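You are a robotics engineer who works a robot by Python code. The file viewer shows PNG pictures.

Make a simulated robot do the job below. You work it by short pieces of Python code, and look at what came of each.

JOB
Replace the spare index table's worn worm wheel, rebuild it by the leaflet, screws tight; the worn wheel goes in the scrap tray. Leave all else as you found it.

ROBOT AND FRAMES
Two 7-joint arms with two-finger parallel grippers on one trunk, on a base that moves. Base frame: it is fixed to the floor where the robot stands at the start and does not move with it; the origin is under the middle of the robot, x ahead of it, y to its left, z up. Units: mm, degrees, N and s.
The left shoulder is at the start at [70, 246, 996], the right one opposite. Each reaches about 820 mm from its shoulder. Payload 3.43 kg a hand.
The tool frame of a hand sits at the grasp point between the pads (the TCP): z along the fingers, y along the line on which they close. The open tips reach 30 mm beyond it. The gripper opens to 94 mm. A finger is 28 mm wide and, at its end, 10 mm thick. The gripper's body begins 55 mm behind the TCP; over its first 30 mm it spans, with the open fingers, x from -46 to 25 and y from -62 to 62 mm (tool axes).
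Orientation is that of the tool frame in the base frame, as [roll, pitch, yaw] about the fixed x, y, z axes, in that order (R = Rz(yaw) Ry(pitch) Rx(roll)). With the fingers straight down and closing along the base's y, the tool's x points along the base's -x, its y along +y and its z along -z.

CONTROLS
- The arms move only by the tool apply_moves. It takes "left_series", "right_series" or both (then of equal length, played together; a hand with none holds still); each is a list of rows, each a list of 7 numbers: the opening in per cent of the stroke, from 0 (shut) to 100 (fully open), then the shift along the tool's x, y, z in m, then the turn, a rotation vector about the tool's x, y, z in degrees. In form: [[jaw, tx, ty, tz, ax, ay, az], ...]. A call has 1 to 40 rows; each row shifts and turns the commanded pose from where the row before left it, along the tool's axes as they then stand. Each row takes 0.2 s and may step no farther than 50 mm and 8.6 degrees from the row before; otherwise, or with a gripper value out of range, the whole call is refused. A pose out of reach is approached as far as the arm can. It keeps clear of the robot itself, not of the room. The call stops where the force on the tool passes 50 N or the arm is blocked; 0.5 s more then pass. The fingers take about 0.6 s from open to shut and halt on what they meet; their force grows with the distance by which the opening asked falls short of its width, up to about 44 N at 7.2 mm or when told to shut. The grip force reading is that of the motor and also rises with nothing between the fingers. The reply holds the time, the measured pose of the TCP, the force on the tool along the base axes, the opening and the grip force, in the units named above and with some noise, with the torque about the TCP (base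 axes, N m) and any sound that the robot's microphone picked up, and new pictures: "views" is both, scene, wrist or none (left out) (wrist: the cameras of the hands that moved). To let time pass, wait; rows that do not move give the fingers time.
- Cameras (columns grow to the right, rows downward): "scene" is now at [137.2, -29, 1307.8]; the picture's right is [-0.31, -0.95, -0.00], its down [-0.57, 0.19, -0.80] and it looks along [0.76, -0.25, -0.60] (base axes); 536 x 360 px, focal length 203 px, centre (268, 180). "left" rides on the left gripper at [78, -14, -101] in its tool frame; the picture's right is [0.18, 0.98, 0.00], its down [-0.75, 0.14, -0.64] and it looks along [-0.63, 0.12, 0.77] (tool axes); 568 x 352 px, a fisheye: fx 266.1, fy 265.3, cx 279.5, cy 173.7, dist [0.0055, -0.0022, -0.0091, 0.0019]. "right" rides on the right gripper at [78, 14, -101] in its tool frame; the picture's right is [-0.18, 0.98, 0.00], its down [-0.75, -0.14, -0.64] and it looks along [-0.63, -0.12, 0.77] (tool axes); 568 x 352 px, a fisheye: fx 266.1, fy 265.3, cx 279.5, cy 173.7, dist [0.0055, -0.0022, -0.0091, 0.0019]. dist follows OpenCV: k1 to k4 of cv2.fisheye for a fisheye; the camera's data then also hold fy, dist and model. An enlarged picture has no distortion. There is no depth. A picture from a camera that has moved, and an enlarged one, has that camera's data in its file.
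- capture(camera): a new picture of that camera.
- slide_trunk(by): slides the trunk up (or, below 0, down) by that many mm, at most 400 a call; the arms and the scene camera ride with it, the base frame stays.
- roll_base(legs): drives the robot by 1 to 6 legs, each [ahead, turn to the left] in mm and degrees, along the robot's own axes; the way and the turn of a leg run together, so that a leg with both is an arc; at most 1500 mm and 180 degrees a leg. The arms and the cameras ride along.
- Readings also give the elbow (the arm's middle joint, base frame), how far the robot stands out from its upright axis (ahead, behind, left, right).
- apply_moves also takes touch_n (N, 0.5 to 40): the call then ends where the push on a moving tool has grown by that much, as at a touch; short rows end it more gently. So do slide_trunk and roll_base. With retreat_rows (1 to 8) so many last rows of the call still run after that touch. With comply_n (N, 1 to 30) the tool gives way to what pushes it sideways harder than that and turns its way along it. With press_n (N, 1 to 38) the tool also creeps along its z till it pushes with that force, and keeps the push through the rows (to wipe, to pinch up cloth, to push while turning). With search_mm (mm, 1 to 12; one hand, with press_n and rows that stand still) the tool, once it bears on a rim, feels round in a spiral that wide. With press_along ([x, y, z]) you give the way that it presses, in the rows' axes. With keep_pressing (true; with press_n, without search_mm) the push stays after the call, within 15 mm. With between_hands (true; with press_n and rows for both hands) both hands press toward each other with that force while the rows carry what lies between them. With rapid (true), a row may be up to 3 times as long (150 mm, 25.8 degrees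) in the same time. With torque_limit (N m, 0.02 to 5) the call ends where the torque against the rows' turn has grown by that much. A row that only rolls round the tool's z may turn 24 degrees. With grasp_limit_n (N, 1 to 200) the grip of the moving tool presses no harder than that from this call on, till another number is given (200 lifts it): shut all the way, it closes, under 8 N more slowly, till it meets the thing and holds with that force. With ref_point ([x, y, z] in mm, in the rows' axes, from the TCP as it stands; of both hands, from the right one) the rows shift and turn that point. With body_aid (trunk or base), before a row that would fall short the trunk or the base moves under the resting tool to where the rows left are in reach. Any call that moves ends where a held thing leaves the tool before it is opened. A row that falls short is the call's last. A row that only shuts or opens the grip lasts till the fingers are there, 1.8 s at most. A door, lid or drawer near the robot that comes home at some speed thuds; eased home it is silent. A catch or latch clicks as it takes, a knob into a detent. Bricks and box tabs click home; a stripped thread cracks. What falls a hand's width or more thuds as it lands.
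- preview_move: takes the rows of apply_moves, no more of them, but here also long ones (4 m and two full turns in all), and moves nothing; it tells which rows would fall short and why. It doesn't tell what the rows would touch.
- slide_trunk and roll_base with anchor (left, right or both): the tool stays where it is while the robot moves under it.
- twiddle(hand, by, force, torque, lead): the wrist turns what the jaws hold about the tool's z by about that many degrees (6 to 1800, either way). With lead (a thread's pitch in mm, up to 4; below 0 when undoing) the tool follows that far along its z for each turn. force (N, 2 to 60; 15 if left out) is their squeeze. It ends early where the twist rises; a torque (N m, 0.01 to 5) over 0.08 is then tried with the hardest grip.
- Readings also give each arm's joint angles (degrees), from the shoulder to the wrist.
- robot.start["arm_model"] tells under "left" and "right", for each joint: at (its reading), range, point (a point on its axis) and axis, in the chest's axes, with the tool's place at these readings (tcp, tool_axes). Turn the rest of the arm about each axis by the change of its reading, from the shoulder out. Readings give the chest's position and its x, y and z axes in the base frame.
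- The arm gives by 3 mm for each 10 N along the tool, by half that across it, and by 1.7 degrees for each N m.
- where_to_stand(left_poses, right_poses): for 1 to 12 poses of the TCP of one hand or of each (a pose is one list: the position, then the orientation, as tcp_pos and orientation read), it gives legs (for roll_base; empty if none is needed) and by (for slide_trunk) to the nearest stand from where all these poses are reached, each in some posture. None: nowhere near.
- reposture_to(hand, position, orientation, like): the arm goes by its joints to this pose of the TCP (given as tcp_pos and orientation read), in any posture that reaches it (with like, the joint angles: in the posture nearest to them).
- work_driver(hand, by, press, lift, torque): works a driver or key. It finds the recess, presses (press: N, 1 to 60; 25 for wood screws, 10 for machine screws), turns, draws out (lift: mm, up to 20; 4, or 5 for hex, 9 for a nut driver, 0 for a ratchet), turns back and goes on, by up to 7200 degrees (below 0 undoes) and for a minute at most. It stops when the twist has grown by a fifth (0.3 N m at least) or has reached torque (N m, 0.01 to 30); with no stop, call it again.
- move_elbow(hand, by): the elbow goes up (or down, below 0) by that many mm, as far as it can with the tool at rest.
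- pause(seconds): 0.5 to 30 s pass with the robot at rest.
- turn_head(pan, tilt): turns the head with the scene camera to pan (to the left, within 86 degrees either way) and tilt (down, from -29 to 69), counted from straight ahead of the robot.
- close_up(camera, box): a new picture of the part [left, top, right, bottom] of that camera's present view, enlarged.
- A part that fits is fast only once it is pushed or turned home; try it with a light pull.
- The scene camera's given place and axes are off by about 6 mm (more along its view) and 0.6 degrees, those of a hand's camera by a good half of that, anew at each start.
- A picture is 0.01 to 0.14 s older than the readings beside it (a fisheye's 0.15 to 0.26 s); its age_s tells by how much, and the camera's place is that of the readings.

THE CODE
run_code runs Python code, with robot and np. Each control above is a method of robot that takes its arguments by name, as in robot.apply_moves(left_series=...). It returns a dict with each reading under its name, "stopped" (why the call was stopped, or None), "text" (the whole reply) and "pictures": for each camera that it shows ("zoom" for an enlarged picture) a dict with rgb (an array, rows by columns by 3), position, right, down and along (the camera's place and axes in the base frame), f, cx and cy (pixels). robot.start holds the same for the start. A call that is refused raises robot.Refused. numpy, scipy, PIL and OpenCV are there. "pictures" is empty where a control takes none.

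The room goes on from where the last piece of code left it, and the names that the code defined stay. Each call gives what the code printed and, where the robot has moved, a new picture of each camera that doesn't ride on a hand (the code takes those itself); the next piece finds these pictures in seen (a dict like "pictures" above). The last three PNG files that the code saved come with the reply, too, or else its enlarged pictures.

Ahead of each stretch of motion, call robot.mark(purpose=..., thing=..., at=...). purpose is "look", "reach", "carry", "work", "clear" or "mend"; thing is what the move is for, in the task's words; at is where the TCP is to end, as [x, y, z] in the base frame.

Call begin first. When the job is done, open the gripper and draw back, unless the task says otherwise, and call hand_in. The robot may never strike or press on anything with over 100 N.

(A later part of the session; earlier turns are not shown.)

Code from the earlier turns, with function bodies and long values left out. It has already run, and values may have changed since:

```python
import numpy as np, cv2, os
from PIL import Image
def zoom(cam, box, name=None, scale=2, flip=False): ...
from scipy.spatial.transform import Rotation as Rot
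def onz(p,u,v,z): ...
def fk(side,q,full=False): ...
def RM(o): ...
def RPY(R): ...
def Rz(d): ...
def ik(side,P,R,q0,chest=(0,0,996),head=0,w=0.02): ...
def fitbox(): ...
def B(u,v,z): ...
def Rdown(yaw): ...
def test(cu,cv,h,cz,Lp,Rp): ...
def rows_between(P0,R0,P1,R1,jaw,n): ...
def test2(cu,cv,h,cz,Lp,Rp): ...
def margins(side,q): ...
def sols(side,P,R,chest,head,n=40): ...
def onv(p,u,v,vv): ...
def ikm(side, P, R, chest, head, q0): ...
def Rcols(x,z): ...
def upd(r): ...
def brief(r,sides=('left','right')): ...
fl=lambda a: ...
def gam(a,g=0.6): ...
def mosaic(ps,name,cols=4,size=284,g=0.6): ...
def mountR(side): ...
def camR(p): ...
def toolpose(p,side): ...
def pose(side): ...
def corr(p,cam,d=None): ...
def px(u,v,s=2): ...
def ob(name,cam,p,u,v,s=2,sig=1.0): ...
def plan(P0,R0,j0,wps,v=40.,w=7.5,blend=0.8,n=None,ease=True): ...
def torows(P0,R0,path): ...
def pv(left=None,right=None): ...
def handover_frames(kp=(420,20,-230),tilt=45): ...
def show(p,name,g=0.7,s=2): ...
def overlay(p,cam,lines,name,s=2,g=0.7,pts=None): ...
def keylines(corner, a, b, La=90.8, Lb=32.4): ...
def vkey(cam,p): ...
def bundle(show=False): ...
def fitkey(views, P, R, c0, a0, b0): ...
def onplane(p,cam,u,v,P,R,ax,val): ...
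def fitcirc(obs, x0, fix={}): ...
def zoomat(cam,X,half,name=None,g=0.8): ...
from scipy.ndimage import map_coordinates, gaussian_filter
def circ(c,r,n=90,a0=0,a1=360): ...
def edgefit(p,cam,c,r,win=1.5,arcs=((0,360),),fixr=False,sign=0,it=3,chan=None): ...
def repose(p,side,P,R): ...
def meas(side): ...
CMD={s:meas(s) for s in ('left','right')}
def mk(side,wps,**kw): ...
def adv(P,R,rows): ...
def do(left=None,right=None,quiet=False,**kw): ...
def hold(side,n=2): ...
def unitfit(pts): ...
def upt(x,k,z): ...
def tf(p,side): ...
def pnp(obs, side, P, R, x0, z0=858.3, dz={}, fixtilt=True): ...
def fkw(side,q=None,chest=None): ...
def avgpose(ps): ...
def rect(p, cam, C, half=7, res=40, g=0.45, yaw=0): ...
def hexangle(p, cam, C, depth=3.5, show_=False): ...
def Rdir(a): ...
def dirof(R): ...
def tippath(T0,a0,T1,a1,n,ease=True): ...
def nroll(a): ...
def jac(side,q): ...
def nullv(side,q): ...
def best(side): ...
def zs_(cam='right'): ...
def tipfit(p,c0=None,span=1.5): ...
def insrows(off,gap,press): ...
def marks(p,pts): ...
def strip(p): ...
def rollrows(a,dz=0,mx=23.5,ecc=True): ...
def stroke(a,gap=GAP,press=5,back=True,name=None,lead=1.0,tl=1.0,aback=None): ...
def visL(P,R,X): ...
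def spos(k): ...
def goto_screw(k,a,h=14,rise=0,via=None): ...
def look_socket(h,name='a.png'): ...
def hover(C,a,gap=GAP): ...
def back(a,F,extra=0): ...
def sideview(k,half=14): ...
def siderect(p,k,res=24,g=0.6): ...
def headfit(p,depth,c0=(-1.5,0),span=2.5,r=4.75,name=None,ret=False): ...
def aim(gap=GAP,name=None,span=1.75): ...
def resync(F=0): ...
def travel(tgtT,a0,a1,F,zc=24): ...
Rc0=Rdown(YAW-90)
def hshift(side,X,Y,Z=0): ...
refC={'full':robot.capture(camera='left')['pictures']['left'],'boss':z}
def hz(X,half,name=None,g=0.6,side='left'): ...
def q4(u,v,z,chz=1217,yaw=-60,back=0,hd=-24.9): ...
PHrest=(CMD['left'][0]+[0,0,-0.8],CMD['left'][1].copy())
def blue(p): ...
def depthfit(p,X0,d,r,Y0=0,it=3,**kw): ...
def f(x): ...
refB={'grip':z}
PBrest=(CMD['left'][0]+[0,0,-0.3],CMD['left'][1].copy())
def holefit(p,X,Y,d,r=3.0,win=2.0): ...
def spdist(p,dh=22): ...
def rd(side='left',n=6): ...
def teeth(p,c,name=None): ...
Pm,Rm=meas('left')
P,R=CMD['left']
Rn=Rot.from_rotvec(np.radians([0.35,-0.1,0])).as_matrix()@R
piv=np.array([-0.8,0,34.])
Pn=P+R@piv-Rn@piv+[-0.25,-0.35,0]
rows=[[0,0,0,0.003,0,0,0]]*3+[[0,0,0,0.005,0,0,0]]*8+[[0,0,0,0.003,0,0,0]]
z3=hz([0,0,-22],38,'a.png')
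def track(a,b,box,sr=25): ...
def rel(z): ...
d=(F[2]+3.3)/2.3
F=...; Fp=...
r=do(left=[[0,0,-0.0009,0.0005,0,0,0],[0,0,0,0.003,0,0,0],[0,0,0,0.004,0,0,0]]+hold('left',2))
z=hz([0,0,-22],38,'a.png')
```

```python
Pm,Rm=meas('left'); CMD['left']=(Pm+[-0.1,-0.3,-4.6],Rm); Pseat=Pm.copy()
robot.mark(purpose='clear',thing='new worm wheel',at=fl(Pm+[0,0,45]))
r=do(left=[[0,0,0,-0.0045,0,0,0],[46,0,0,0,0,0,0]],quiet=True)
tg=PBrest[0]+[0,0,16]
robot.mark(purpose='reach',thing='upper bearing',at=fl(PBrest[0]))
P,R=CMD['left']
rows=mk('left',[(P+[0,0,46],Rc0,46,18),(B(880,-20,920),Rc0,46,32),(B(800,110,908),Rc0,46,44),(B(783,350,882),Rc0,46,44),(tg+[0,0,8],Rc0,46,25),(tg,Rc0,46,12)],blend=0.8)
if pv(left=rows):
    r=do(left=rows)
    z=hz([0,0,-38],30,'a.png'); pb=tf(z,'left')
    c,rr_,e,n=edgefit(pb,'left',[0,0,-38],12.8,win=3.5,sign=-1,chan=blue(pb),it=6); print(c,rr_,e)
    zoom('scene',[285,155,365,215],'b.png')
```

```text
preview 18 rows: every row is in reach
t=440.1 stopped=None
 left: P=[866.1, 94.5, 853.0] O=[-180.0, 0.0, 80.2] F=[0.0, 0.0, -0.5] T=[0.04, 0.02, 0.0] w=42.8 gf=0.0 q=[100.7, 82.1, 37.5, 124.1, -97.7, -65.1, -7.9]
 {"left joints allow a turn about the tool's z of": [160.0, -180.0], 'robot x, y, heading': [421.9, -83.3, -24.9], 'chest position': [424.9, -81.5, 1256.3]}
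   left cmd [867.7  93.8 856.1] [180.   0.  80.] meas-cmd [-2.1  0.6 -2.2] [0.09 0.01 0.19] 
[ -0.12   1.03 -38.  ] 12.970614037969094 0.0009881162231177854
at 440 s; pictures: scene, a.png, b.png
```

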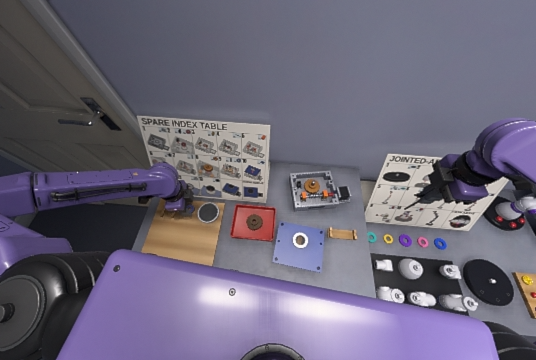

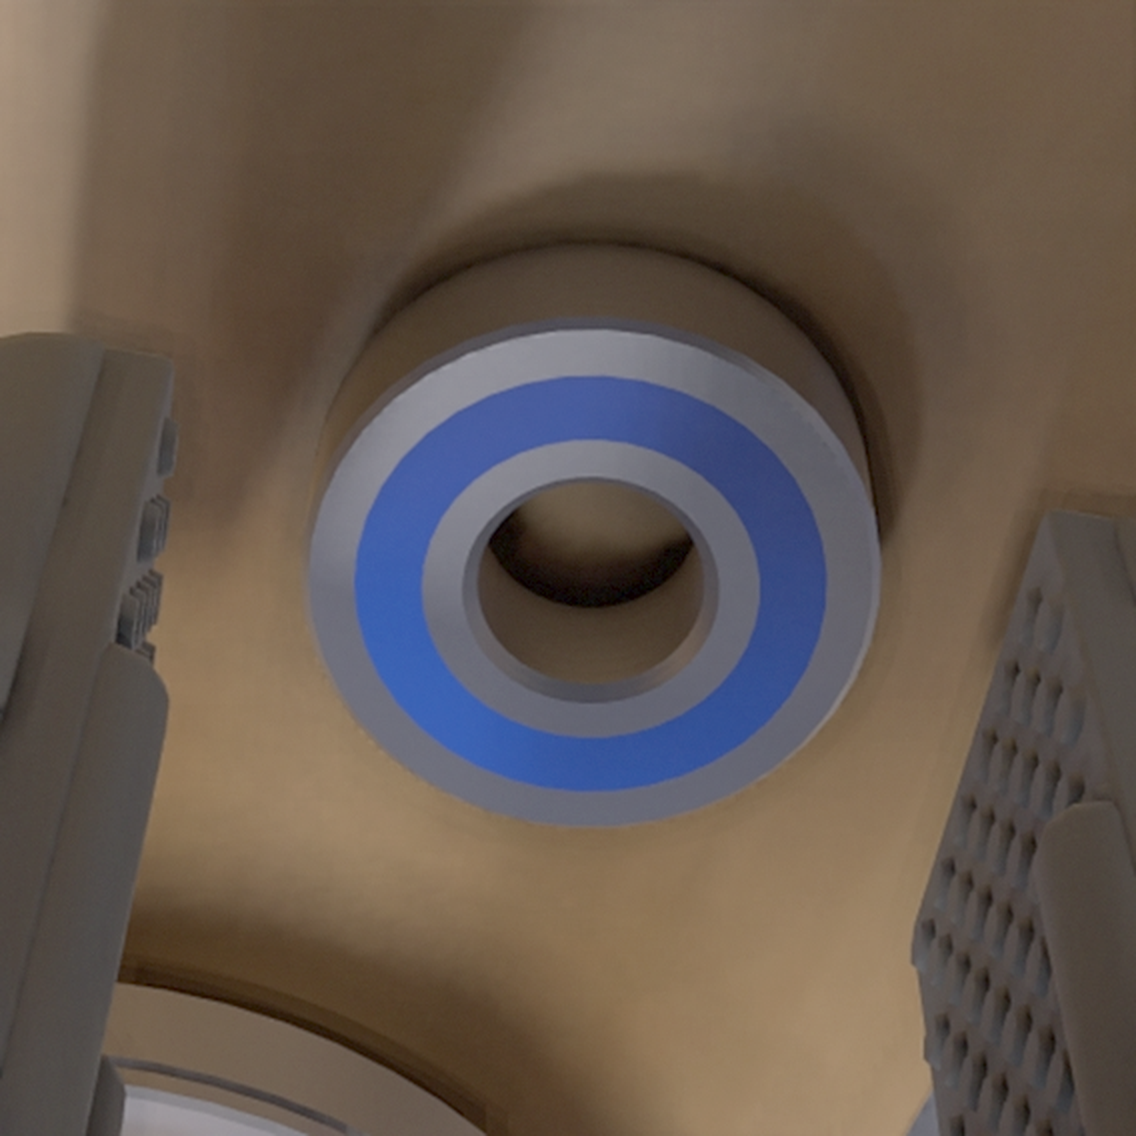

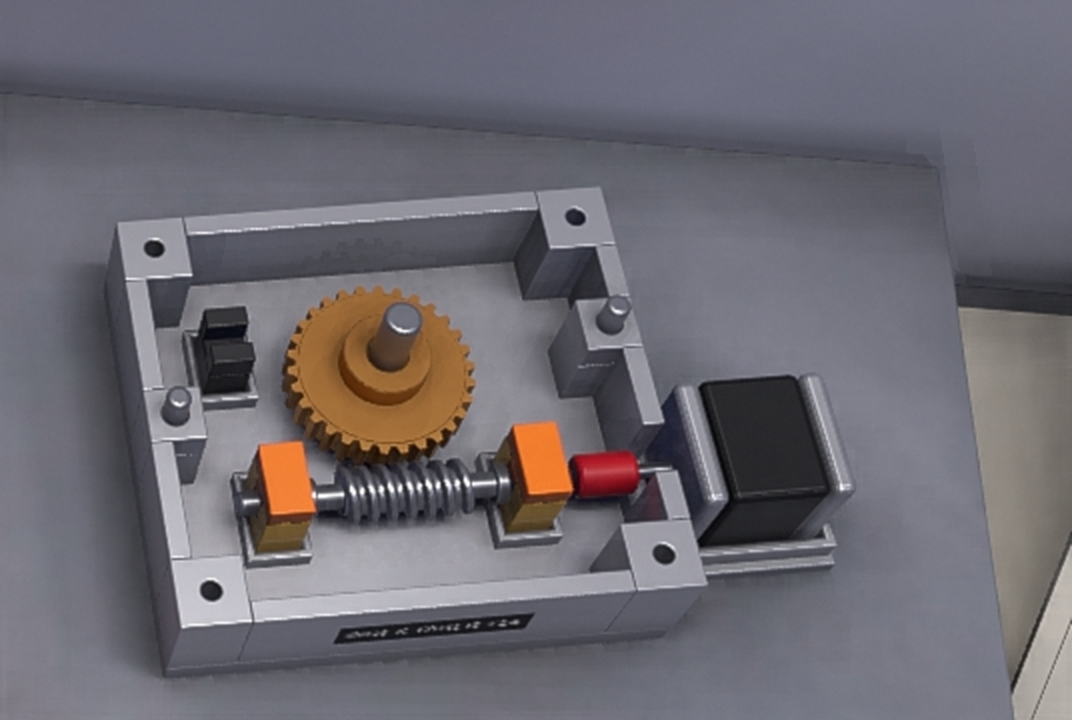

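```python
tg=hshift('left',-0.8,0.9,-13.8)
r=do(left=mk('left',[(tg,Rc0,44,5)],ease=False)+[[0,0,0,0,0,0,0]]*2)
z=hz([0,0,-22],30); pb=tf(z,'left'); cB=edgefit(pb,'left',[0,0,-22],12.8,win=2.5,sign=-1,chan=blue(pb),arcs=((45,315),),it=5); print(cB)
if 29<r['left_grip_width']<33:
    tg=np.array([835.0,-370.6,911.5])
    robot.mark(purpose='carry',thing='upper bearing',at=fl(tg))
    P,R=CMD['left']; Rc1=Rot.from_rotvec(np.radians([0.3,0,0])).as_matrix()@Rc0
    rows=mk('left',[(P+[0,0,18],Rc0,0,12),(B(783,340,884),Rc0,0,34),(B(805,110,914),Rc0,0,44),(tg+[-5,8,9],Rc1,0,40),(tg,Rc1,0,10)],blend=0.8)
    if pv(left=rows):
        r=do(left=rows)
        z=hz([0,0,-35],40,'a.png')
```

```text
t=441.8 stopped=None
 left: P=[866.2, 94.5, 840.9] O=[-180.0, -0.1, 80.2] F=[0.3, 0.0, 0.5] T=[0.0, 0.01, 0.02] w=30.6 gf=43.8 q=[98.9, 79.3, 36.8, 122.1, -99.5, -61.6, -7.4]
 {"left joints allow a turn about the tool's z of": [160.0, -180.0], 'robot x, y, heading': [421.9, -83.3, -24.9], 'chest position': [424.9, -81.5, 1256.3]}{'left_mean force': [-0.17, -0.21, 0.53], 'right_mean force': [0.01, -0.14, -0.46]}
   left cmd [868.7  94.4 842.3] [180.   0.  80.] meas-cmd [-2.3 -0.2 -1.7] [0.14 0.03 0.21] 
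(array([ -0.61,  -0.26, -22.  ]), np.float64(12.821686961264977), 0.027969267010117704, 90)
preview 17 rows: every row is in reach
t=445.6 stopped=None
 left: P=[834.4, -370.2, 909.5] O=[-180.0, -0.1, 80.2] F=[0.1, -0.5, 0.0] T=[-0.02, 0.0, 0.01] w=30.6 gf=44.6 q=[85.1, -5.9, 67.5, 63.2, -61.2, -80.8, 17.1]
 {"left joints allow a turn about the tool's z of": [190.0, -170.0], 'robot x, y, heading': [421.9, -83.3, -24.9], 'chest position': [425.0, -81.8, 1256.5]}
   left cmd [ 835.  -370.6  911.5] [-179.9   -0.3   80. ] meas-cmd [-0.7  0.4 -2.3] [-0.15  0.02  0.24]
at 446 s; pictures: scene, a.png
```

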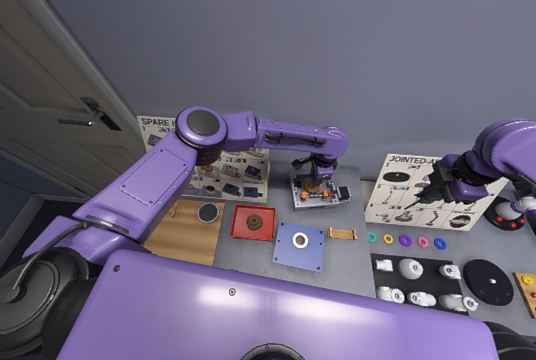

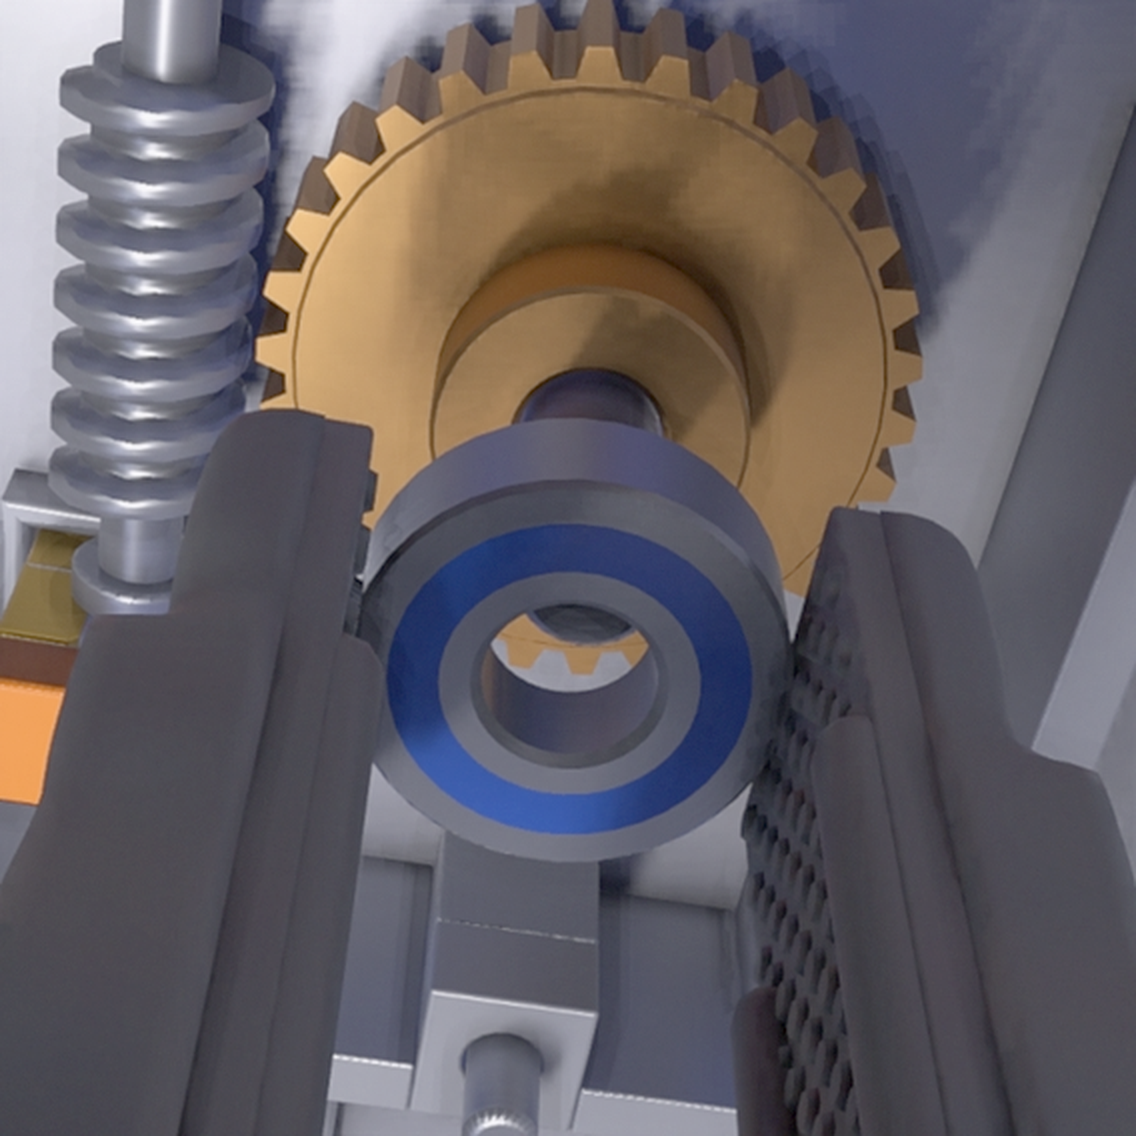

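```python
robot.mark(purpose='work',thing='upper bearing',at=fl(hshift('left',0.7,0.6,-31)))
rows=[[0,-0.0007,0.0006,0.004,0,0,0]]+[[0,0,0,0.003,0,0,0]]*3+[[0,0,0,0.0045,0,0,0]]*4
r=do(left=rows,touch_n=7)
if not r['stopped'] or meas('left')[0][2]<882:
    r=do(left=hold('left',5),press_n=30)
z4=hz([0,0,-22],30,'a.png')
def relB(z,ref): return 'spindle',track(ref,z,(440,640,700,830)),'bearing',track(ref,z,(420,300,720,460)),'pillar',track(ref,z,(360,890,620,1000))
print(relB(z4,refB['grip']))
```

```text
t=447.8 stopped=None
 left: P=[834.7, -370.9, 877.3] O=[-180.0, -0.1, 80.2] F=[0.2, 0.5, -0.5] T=[-0.01, -0.01, -0.01] w=30.6 gf=43.5 q=[81.7, -7.9, 65.3, 58.9, -62.9, -77.7, 14.5]
 {"left joints allow a turn about the tool's z of": [190.0, -170.0], 'robot x, y, heading': [421.9, -83.3, -24.9], 'chest position': [424.9, -81.9, 1256.5]}
   left cmd [ 835.5 -371.2  880.5] [-179.9   -0.3   80. ] meas-cmd [-0.8  0.8 -3.1] [-0.17 -0.05  0.16] 
t=449.3 stopped=None
 left: P=[834.1, -372.0, 872.3] O=[179.7, 0.3, 80.5] F=[-0.1, 2.6, 20.4] T=[0.04, -0.01, 0.06] w=30.6 gf=43.7 q=[80.8, -8.7, 64.7, 57.1, -63.1, -76.7, 13.5]
 {"left joints allow a turn about the tool's z of": [180.0, -170.0], 'robot x, y, heading': [421.9, -83.3, -24.9], 'chest position': [423.8, -79.7, 1257.5]}{'left_mean force': [-0.08, 1.1, 17.04], 'right_mean force': [0.21, 0.0, -0.21]}
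   left cmd [ 834.1 -372.   872.1] [179.8   0.2  80.4] meas-cmd [0. 0. 0.] [0. 0. 0.] (reset)
('spindle', array([-0.1, 48.1]), 'bearing', array([ 2.1, 36.4]), 'pillar', array([-15.8,  31.5]))
at 449 s; pictures: scene, a.png
```

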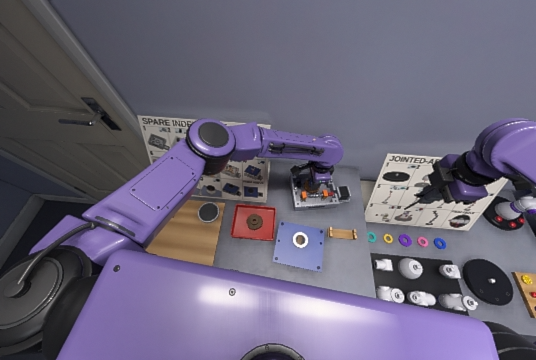

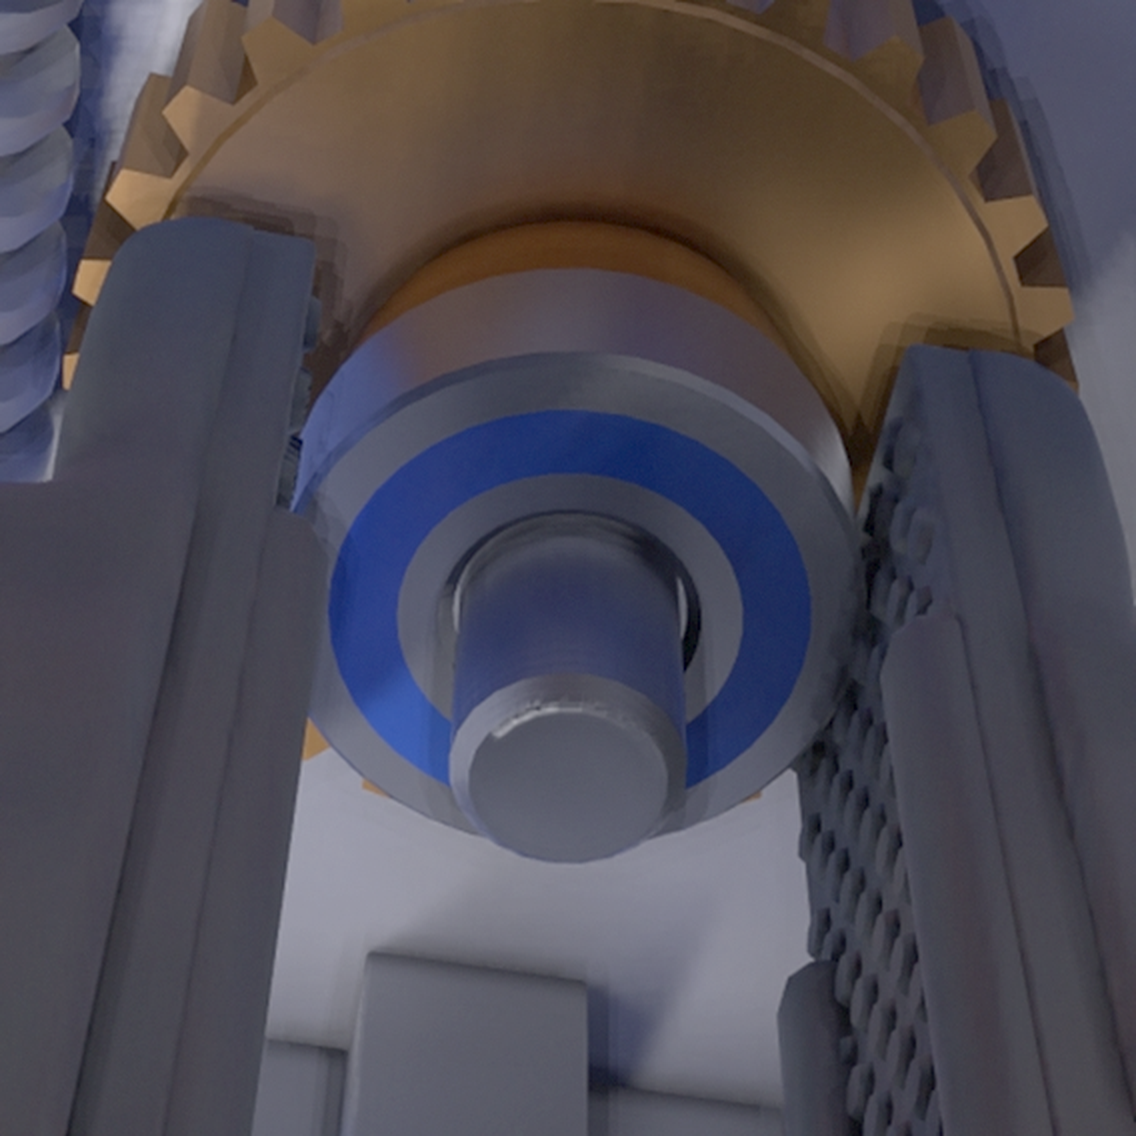

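```python
r=do(left=[[0,0,0,-0.0043,0,0,0]]*2+[[0,0,0,-0.0018,0,0,0]]+hold('left',1),quiet=True)
r=upd(robot.pause(seconds=0.5)); F=r['left_mean force']; z=hz([0,0,-22],30,'a.png'); print(F,r['left_tcp_pos'],relB(z,z4))
```

```text
[0.11, -0.53, -0.28] [834.4, -371.2, 873.1] ('spindle', array([  3.3, -12.2]), 'bearing', array([ 0.2, 11. ]), 'pillar', array([6.1, 6.7]))
at 451 s; pictures: scene, a.png
```

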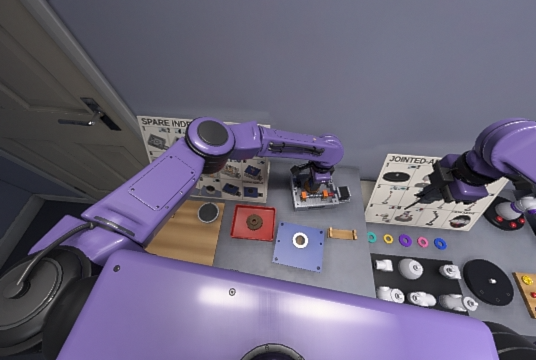

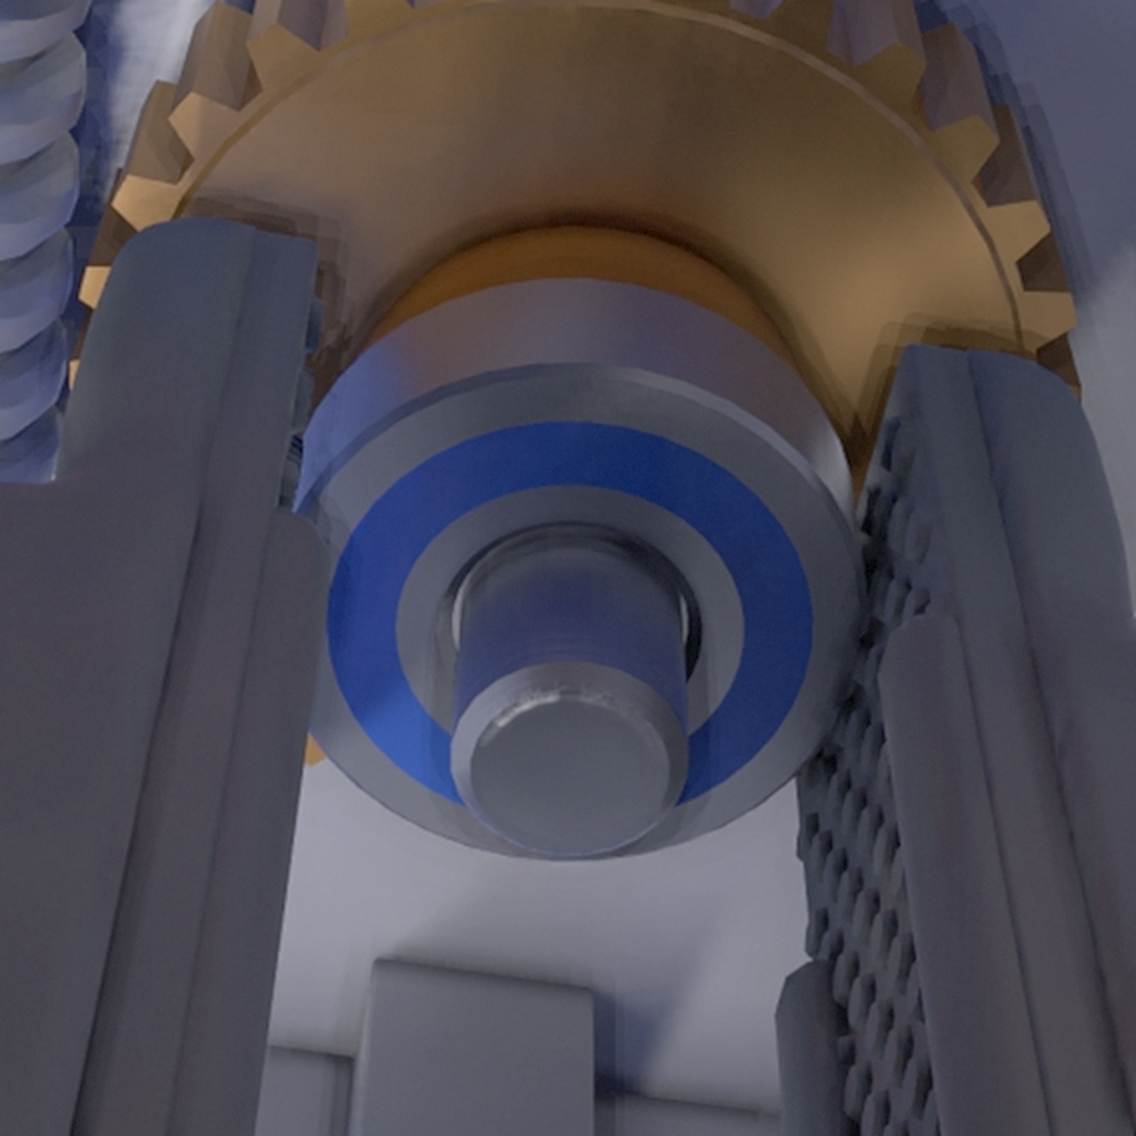

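```python
r=do(left=[[0,0,0,0.0035,0,0,0]]+hold('left',2)); z5=hz([0,0,-22],30); print(relB(z5,z4))
Pm,Rm=meas('left'); Fz=r['left_ft_force'][2]; CMD['left']=(Pm+[0,0,-Fz*0.42],Rm)
robot.mark(purpose='clear',thing='upper bearing',at=fl(Pm+[0,0,40]))
r=do(left=[[48,0,0,-0.001,0,0,0]],quiet=True)
r=do(left=[[48,0,0,0,0,0,0]],quiet=True) if r['left_grip_width']<38 else r
tg=PHrest[0]+[0,0,22]; RH0=Rdown(-116.6)
robot.mark(purpose='reach',thing='cover',at=fl(PHrest[0]))
P,R=CMD['left']
rows=mk('left',[(P+[0,0,40],Rc0,48,18),(P+[-40,24,44],Rc0,60,32),(tg+[12,-7,22],RH0,72,38),(tg,RH0,72,14)],blend=0.8)
if pv(left=rows):
    r=do(left=rows)
    z=hz([0,0,-43],36,'a.png'); pz=tf(z,'left'); pFull=robot.capture(camera='left')['pictures']['left']
    print(edgefit(pz,'left',[0,0,-43],25.5,win=3.5,arcs=((-70,70),(110,250)),sign=-1,it=6))
    Image.fromarray(rect(tf(pFull,'left'),'left',[0,0,-53],half=100,res=5,g=0.7)).save('b.png')
    refS3=zoom('scene',[285,155,365,215],'c.png')
```

```text
t=451.7 stopped=None
 left: P=[834.9, -371.4, 873.0] O=[179.8, 0.0, 80.2] F=[-0.2, -0.5, 5.5] T=[-0.06, -0.03, 0.02] w=30.6 gf=43.6 q=[81.3, -8.5, 64.2, 57.9, -62.8, -76.4, 13.6]
 {"left joints allow a turn about the tool's z of": [190.0, -170.0], 'robot x, y, heading': [421.9, -83.3, -24.9], 'chest position': [425.3, -81.5, 1256.8]}{'left_mean force': [-0.43, -1.05, 4.21], 'right_mean force': [0.18, -0.39, -0.13]}
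   left cmd [ 834. -372.  879.] [179.8   0.2  80.4] meas-cmd [ 0.6  0.5 -6.2] [ 0.25 -0.02 -0.22] 
('spindle', array([3.3, 8.2]), 'bearing', array([-0.1, 10.6]), 'pillar', array([ 6.1, 15.1]))
preview 12 rows: every row is in reach
t=455.3 stopped=None
 left: P=[652.9, -261.6, 871.6] O=[-179.7, -0.4, 63.6] F=[0.1, 0.3, 0.7] T=[0.01, 0.01, 0.03] w=67.4 gf=0.1 q=[89.6, -3.1, 57.2, 105.0, -80.5, -69.1, 38.3]
 {"left joints allow a turn about the tool's z of": [210.0, -140.0], 'robot x, y, heading': [421.9, -83.3, -24.9], 'chest position': [425.7, -82.6, 1257.9]}
   left cmd [ 653.1 -262.8  870.9] [180.    0.   63.4] meas-cmd [-0.1  0.8  0.8] [0.48 0.06 0.18] 
(array([ -0.18,  -0.08, -43.  ]), np.float64(25.493564929038037), 0.03376601752984598, 91)
at 455 s; pictures: scene, a.png, b.png, c.png
```

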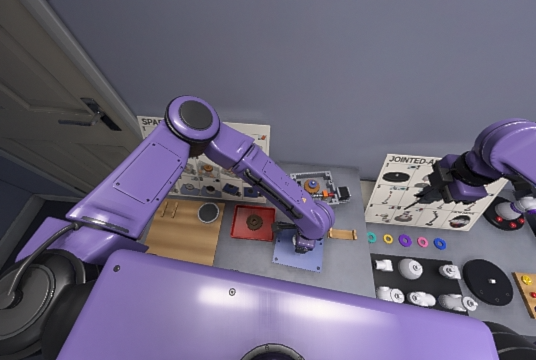

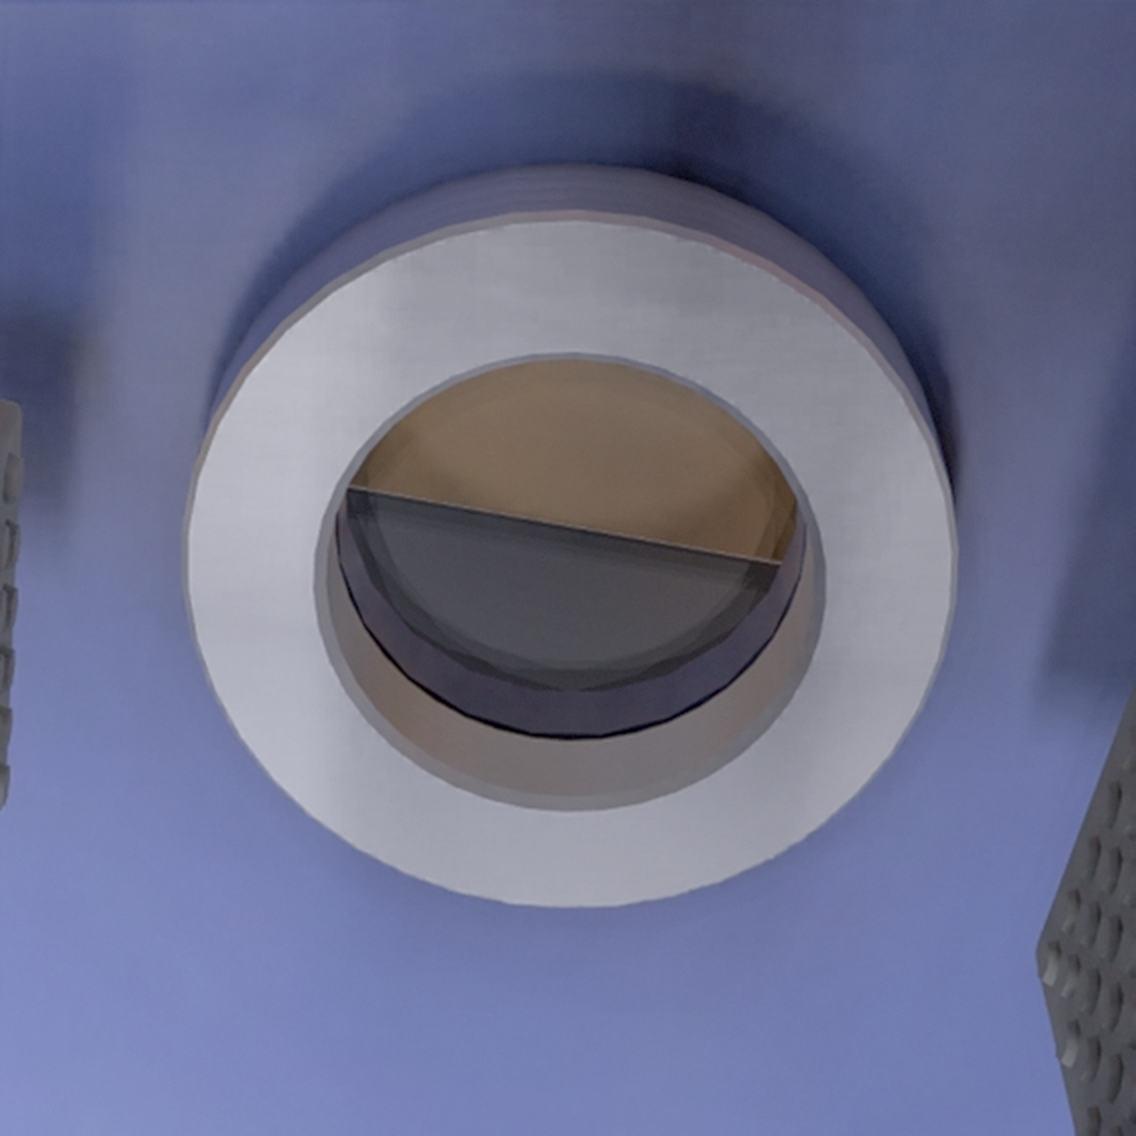

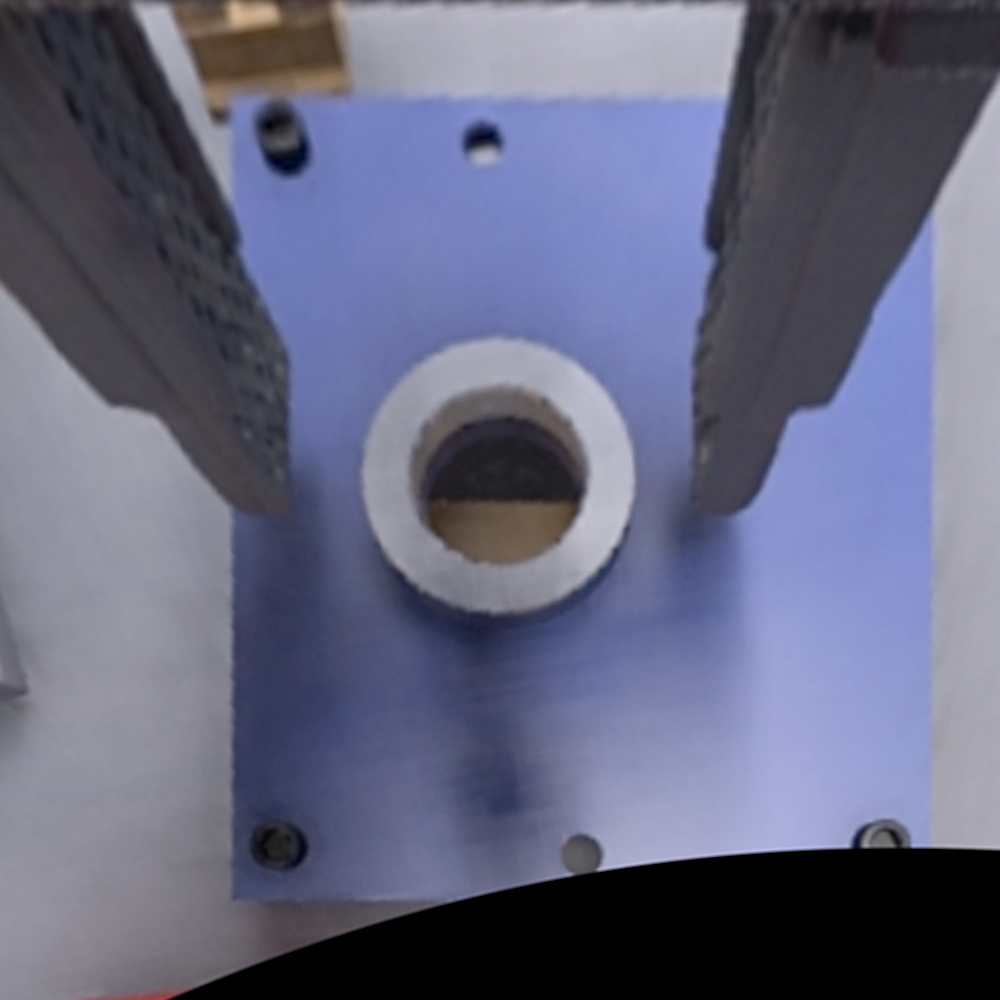

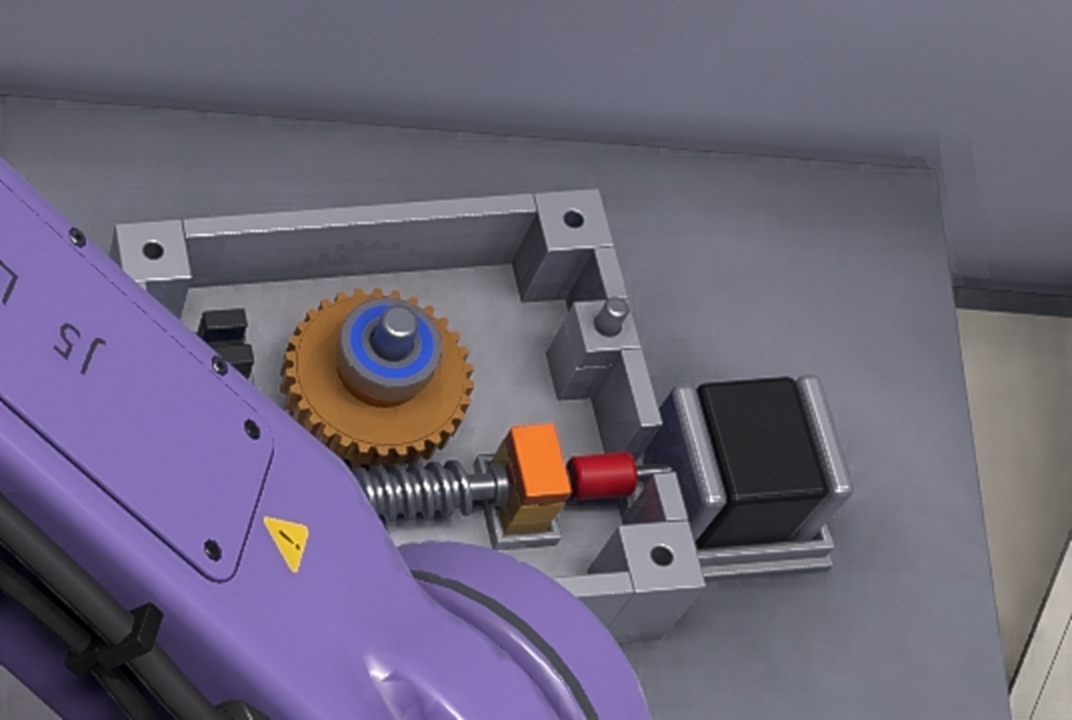

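```python
tg=hshift('left',-0.2,0,-21.8); Rg=Rot.from_rotvec(np.radians([-0.3,0,0])).as_matrix()@RH0
r=do(left=mk('left',[(tg+[0,0.15,0],Rg,66,7)],ease=False)+[[0,0,0,0,0,0,0]]*2)
z=hz([0,0,-21],36); cC=edgefit(tf(z,'left'),'left',[0,0,-21],25.5,win=3,arcs=((-60,60),(120,240)),sign=-1,it=5); print(cC)
if 50<r['left_grip_width']<54:
    tg=np.array([835.0,-371.0,914.0])
    robot.mark(purpose='carry',thing='cover',at=fl(tg))
    P,R=CMD['left']
    rows=mk('left',[(P+[0,0,22],R,0,10),(P+[25,-15,68],R,0,24),(tg+[-14,8,16],Rc0,0,30),(tg+[0,0,10],Rc0,0,14),(tg,Rc0,0,8)],blend=0.9)
    if pv(left=rows):
        r=do(left=rows)
        zdl=hz([-69,-17,-31],18); zdr=hz([69,4,-31],25); zbo=hz([0,0,-25],32); pFull=robot.capture(camera='left')['pictures']['left']
        Image.fromarray(np.hstack([gam(refC['dL32']['rgb'],0.8),gam(zdl['rgb'],0.8)])).save('a.png')
        Image.fromarray(np.hstack([gam(refC['boss32']['rgb'],0.6),gam(zbo['rgb'],0.6)])).save('b.png')
        zoom('scene',[275,140,365,215],'c.png')
```

```text
t=457.1 stopped=None
 left: P=[653.0, -262.3, 850.0] O=[-179.7, 0.2, 63.2] F=[0.2, -0.3, 0.6] T=[0.02, 0.0, 0.02] w=51.9 gf=43.9 q=[86.9, -3.6, 55.8, 102.8, -83.3, -67.6, 37.2]
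 {"left joints allow a turn about the tool's z of": [210.0, -140.0], 'robot x, y, heading': [421.9, -83.3, -24.9], 'chest position': [426.2, -81.6, 1256.4]}{'left_mean force': [-0.23, -0.2, 0.81], 'right_mean force': [-0.12, 0.2, -0.41]}
   left cmd [ 653.2 -262.5  849.1] [179.9   0.3  63.4] meas-cmd [-0.1  0.5  1.1] [ 0.33  0.32 -0.3 ] 
(array([ -1.22,  -0.21, -21.  ]), np.float64(25.644835260579498), 0.042811755523814554, 78)
preview 15 rows: every row is in reach
t=460.6 stopped=None
 left: P=[834.7, -371.2, 913.4] O=[-179.8, -0.6, 79.7] F=[0.6, -0.3, -3.0] T=[0.0, -0.06, 0.0] w=51.9 gf=44.3 q=[88.0, -6.8, 64.7, 63.4, -57.4, -79.5, 15.7]
 {"left joints allow a turn about the tool's z of": [190.0, -170.0], 'robot x, y, heading': [421.9, -83.3, -24.9], 'chest position': [426.3, -81.7, 1254.3]}
   left cmd [ 835. -371.  914.] [180.   0.  80.] meas-cmd [ 0.1  0.1 -0.1] [ 0.6   0.01 -0.32]
at 461 s; pictures: scene, a.png, b.png, c.png
```

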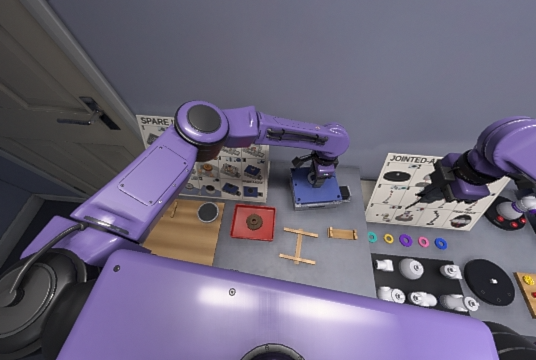

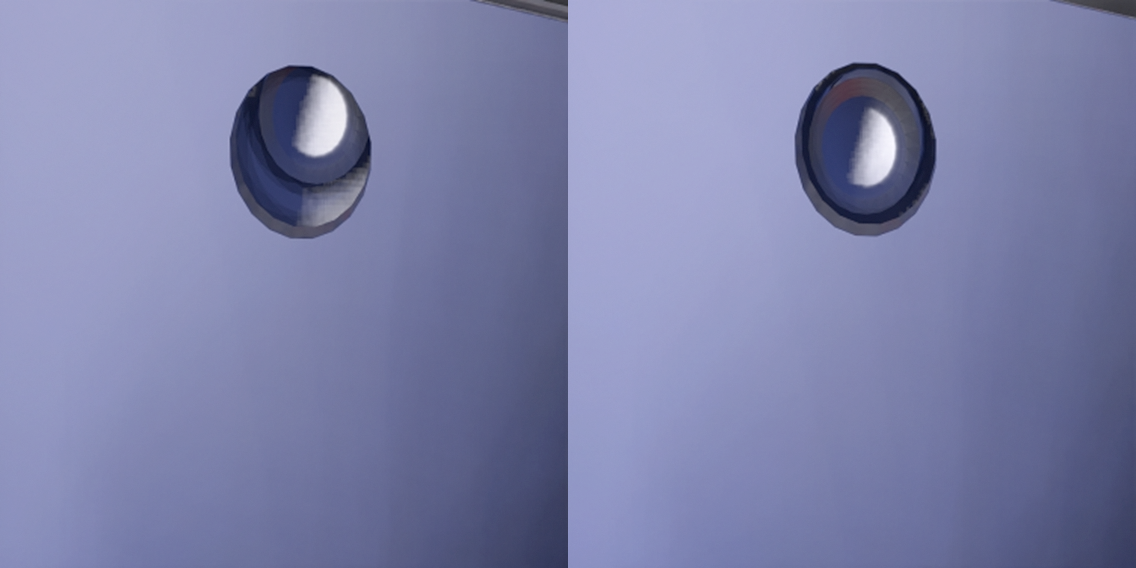

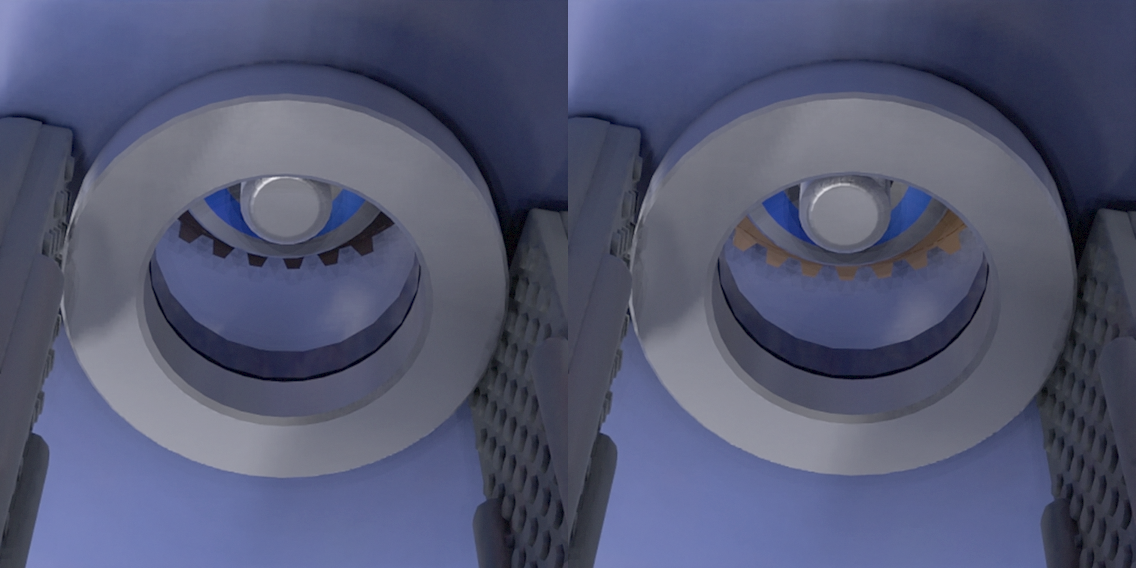

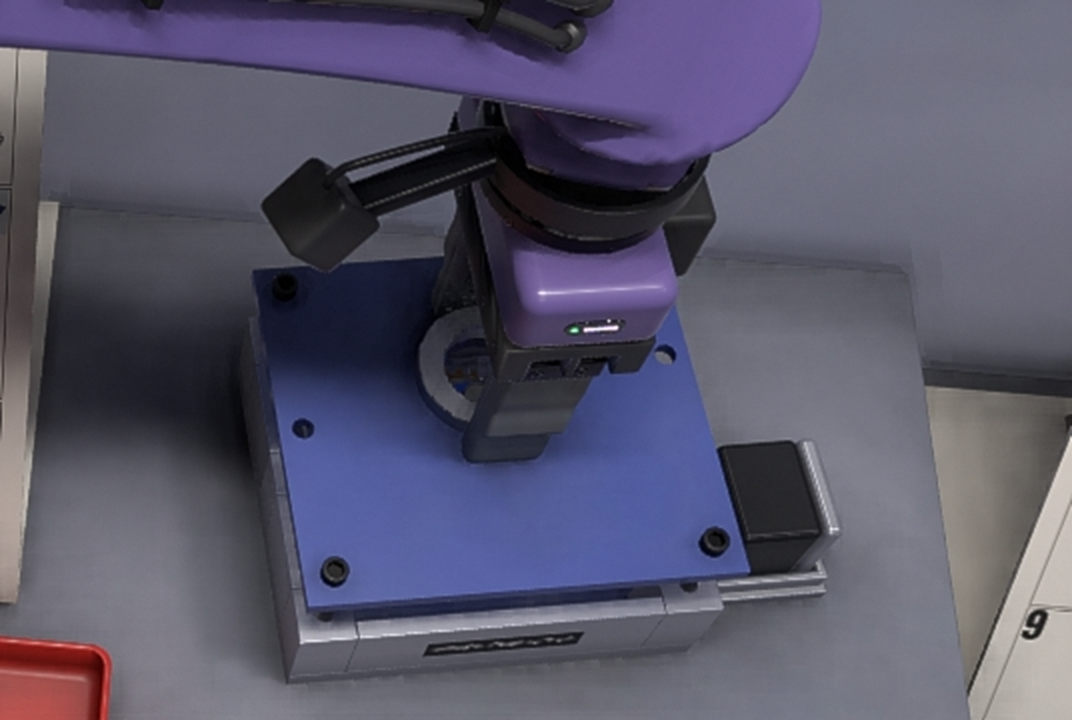

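```python
def dfit(zz,d):
    p=tf(zz,'left'); pc=corr(p,'left')
    return p,pc
for nm,zz,hole,dow,d in (('ref',refC['dL32'],(301,151),(313,116),57),('now',zdl,(866-568,149),(866-568,144),55.5)):
    p,pc=dfit(zz,d); print(nm,'hole',onz(pc,*hole,-31).round(2),'dowel',onz(pc,*dow,-d).round(2))
for nm,zz,sp,d in (('ref',refC['boss32'],(286,207),45),('now',zbo,(844-568,215),43.5)):
    p,pc=dfit(zz,d); b=edgefit(p,'left',[-1,0,-21],25.5,win=2,arcs=((-60,60),(120,240)),sign=-1,it=5)[0]
    print(nm,'boss',b.round(2),'spindle',onz(pc,*sp,-d).round(2),edgefit(p,'left',onz(pc,*sp,-d),6,win=1,arcs=((-70,70),),it=4,fixr=True)[0].round(2))
p,pc=dfit(refC['dL'],25); Image.fromarray(np.hstack([rect(p,'left',[-69,-17,-25],half=10,res=24,g=0.8),rect(tf(zdr,'left'),'left',[69,4,-31],half=20,res=12,g=0.6)])).save('a.png')
```

```text
ref hole [-71.21 -16.57 -31.  ] dowel [-71.3  -16.56 -57.  ]
now hole [-71.28 -16.76 -31.  ] dowel [-69.61 -17.33 -55.5 ]
ref boss [ -0.95  -0.21 -21.  ] spindle [ -0.61  -0.14 -45.  ] [ -1.16  -0.25 -45.  ]
now boss [ -1.25  -0.24 -21.  ] spindle [ -0.05  -1.33 -43.5 ] [ -0.53  -1.34 -43.5 ]
at 461 s; pictures: a.png
```

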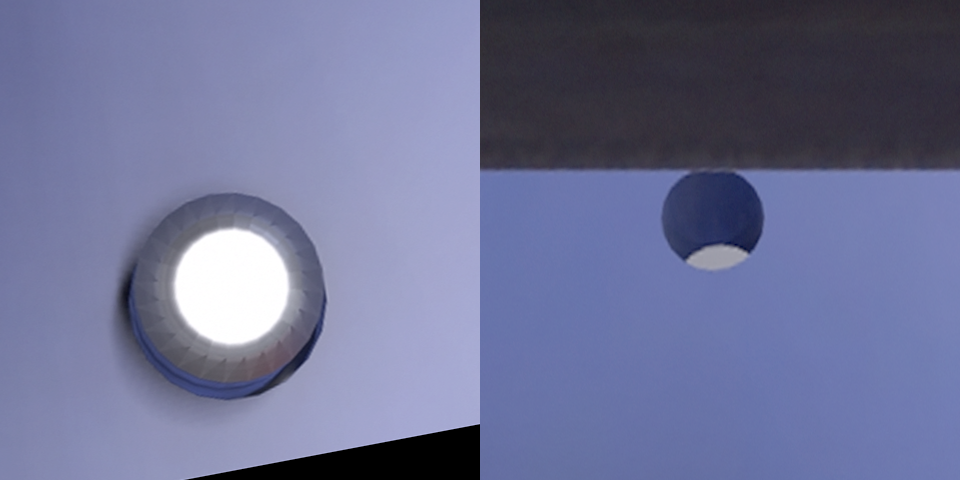

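```python
P,R=CMD['left']; Rn=Rot.from_rotvec(np.radians([-0.4,0,0])).as_matrix()@R; piv=np.array([0,0,37.])
Pn=hshift('left',1.3,-0.75,-10)+R@piv-Rn@piv
robot.mark(purpose='work',thing='cover',at=fl(Pn+[0,0,-21]))
rows=torows(P,R,[((P+Pn)/2,Rn,0),(Pn,Rn,0)])+[[0,0,0,0.004,0,0,0]]+[[0,0,0,0.003,0,0,0]]*6
r=do(left=rows,touch_n=7)
zdl=hz([-69,-17,-31],18); zbo=hz([0,0,-25],32); zdr=hz([69,4,-31],25)
Image.fromarray(np.hstack([gam(refC['dL']['rgb'],0.8),gam(zdl['rgb'],0.8)])).save('a.png')
Image.fromarray(np.hstack([gam(refC['dR']['rgb'],0.6),gam(zdr['rgb'],0.6)])).save('b.png')
zoom('scene',[275,140,365,215],'c.png')
```

```text
t=462.8 stopped=stopped in row 9 (left hand): the force on the tool changed by as much as was asked; the commanded pose now lies on the row's line, as far along as the tool got
 left: P=[834.5, -372.8, 891.4] O=[-179.8, -0.1, 79.8] F=[-0.8, 1.0, -2.4] T=[-0.02, -0.03, 0.0] w=51.9 gf=43.8 q=[83.6, -7.8, 65.0, 60.0, -61.1, -78.0, 14.3]
 {"left joints allow a turn about the tool's z of": [190.0, -170.0], 'robot x, y, heading': [421.9, -83.3, -24.9], 'chest position': [425.6, -82.5, 1257.9], 'stopped in row 9 (left hand)': "the force on the tool changed by as much as was asked; the commanded pose now lies on the row's line, as far along as the tool got"}
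   left cmd [ 834.8 -372.1  891.1] [-179.9   -0.1   79.8] meas-cmd [0. 0. 0.] [0. 0. 0.] (reset)
at 463 s; pictures: scene, a.png, b.png, c.png
```

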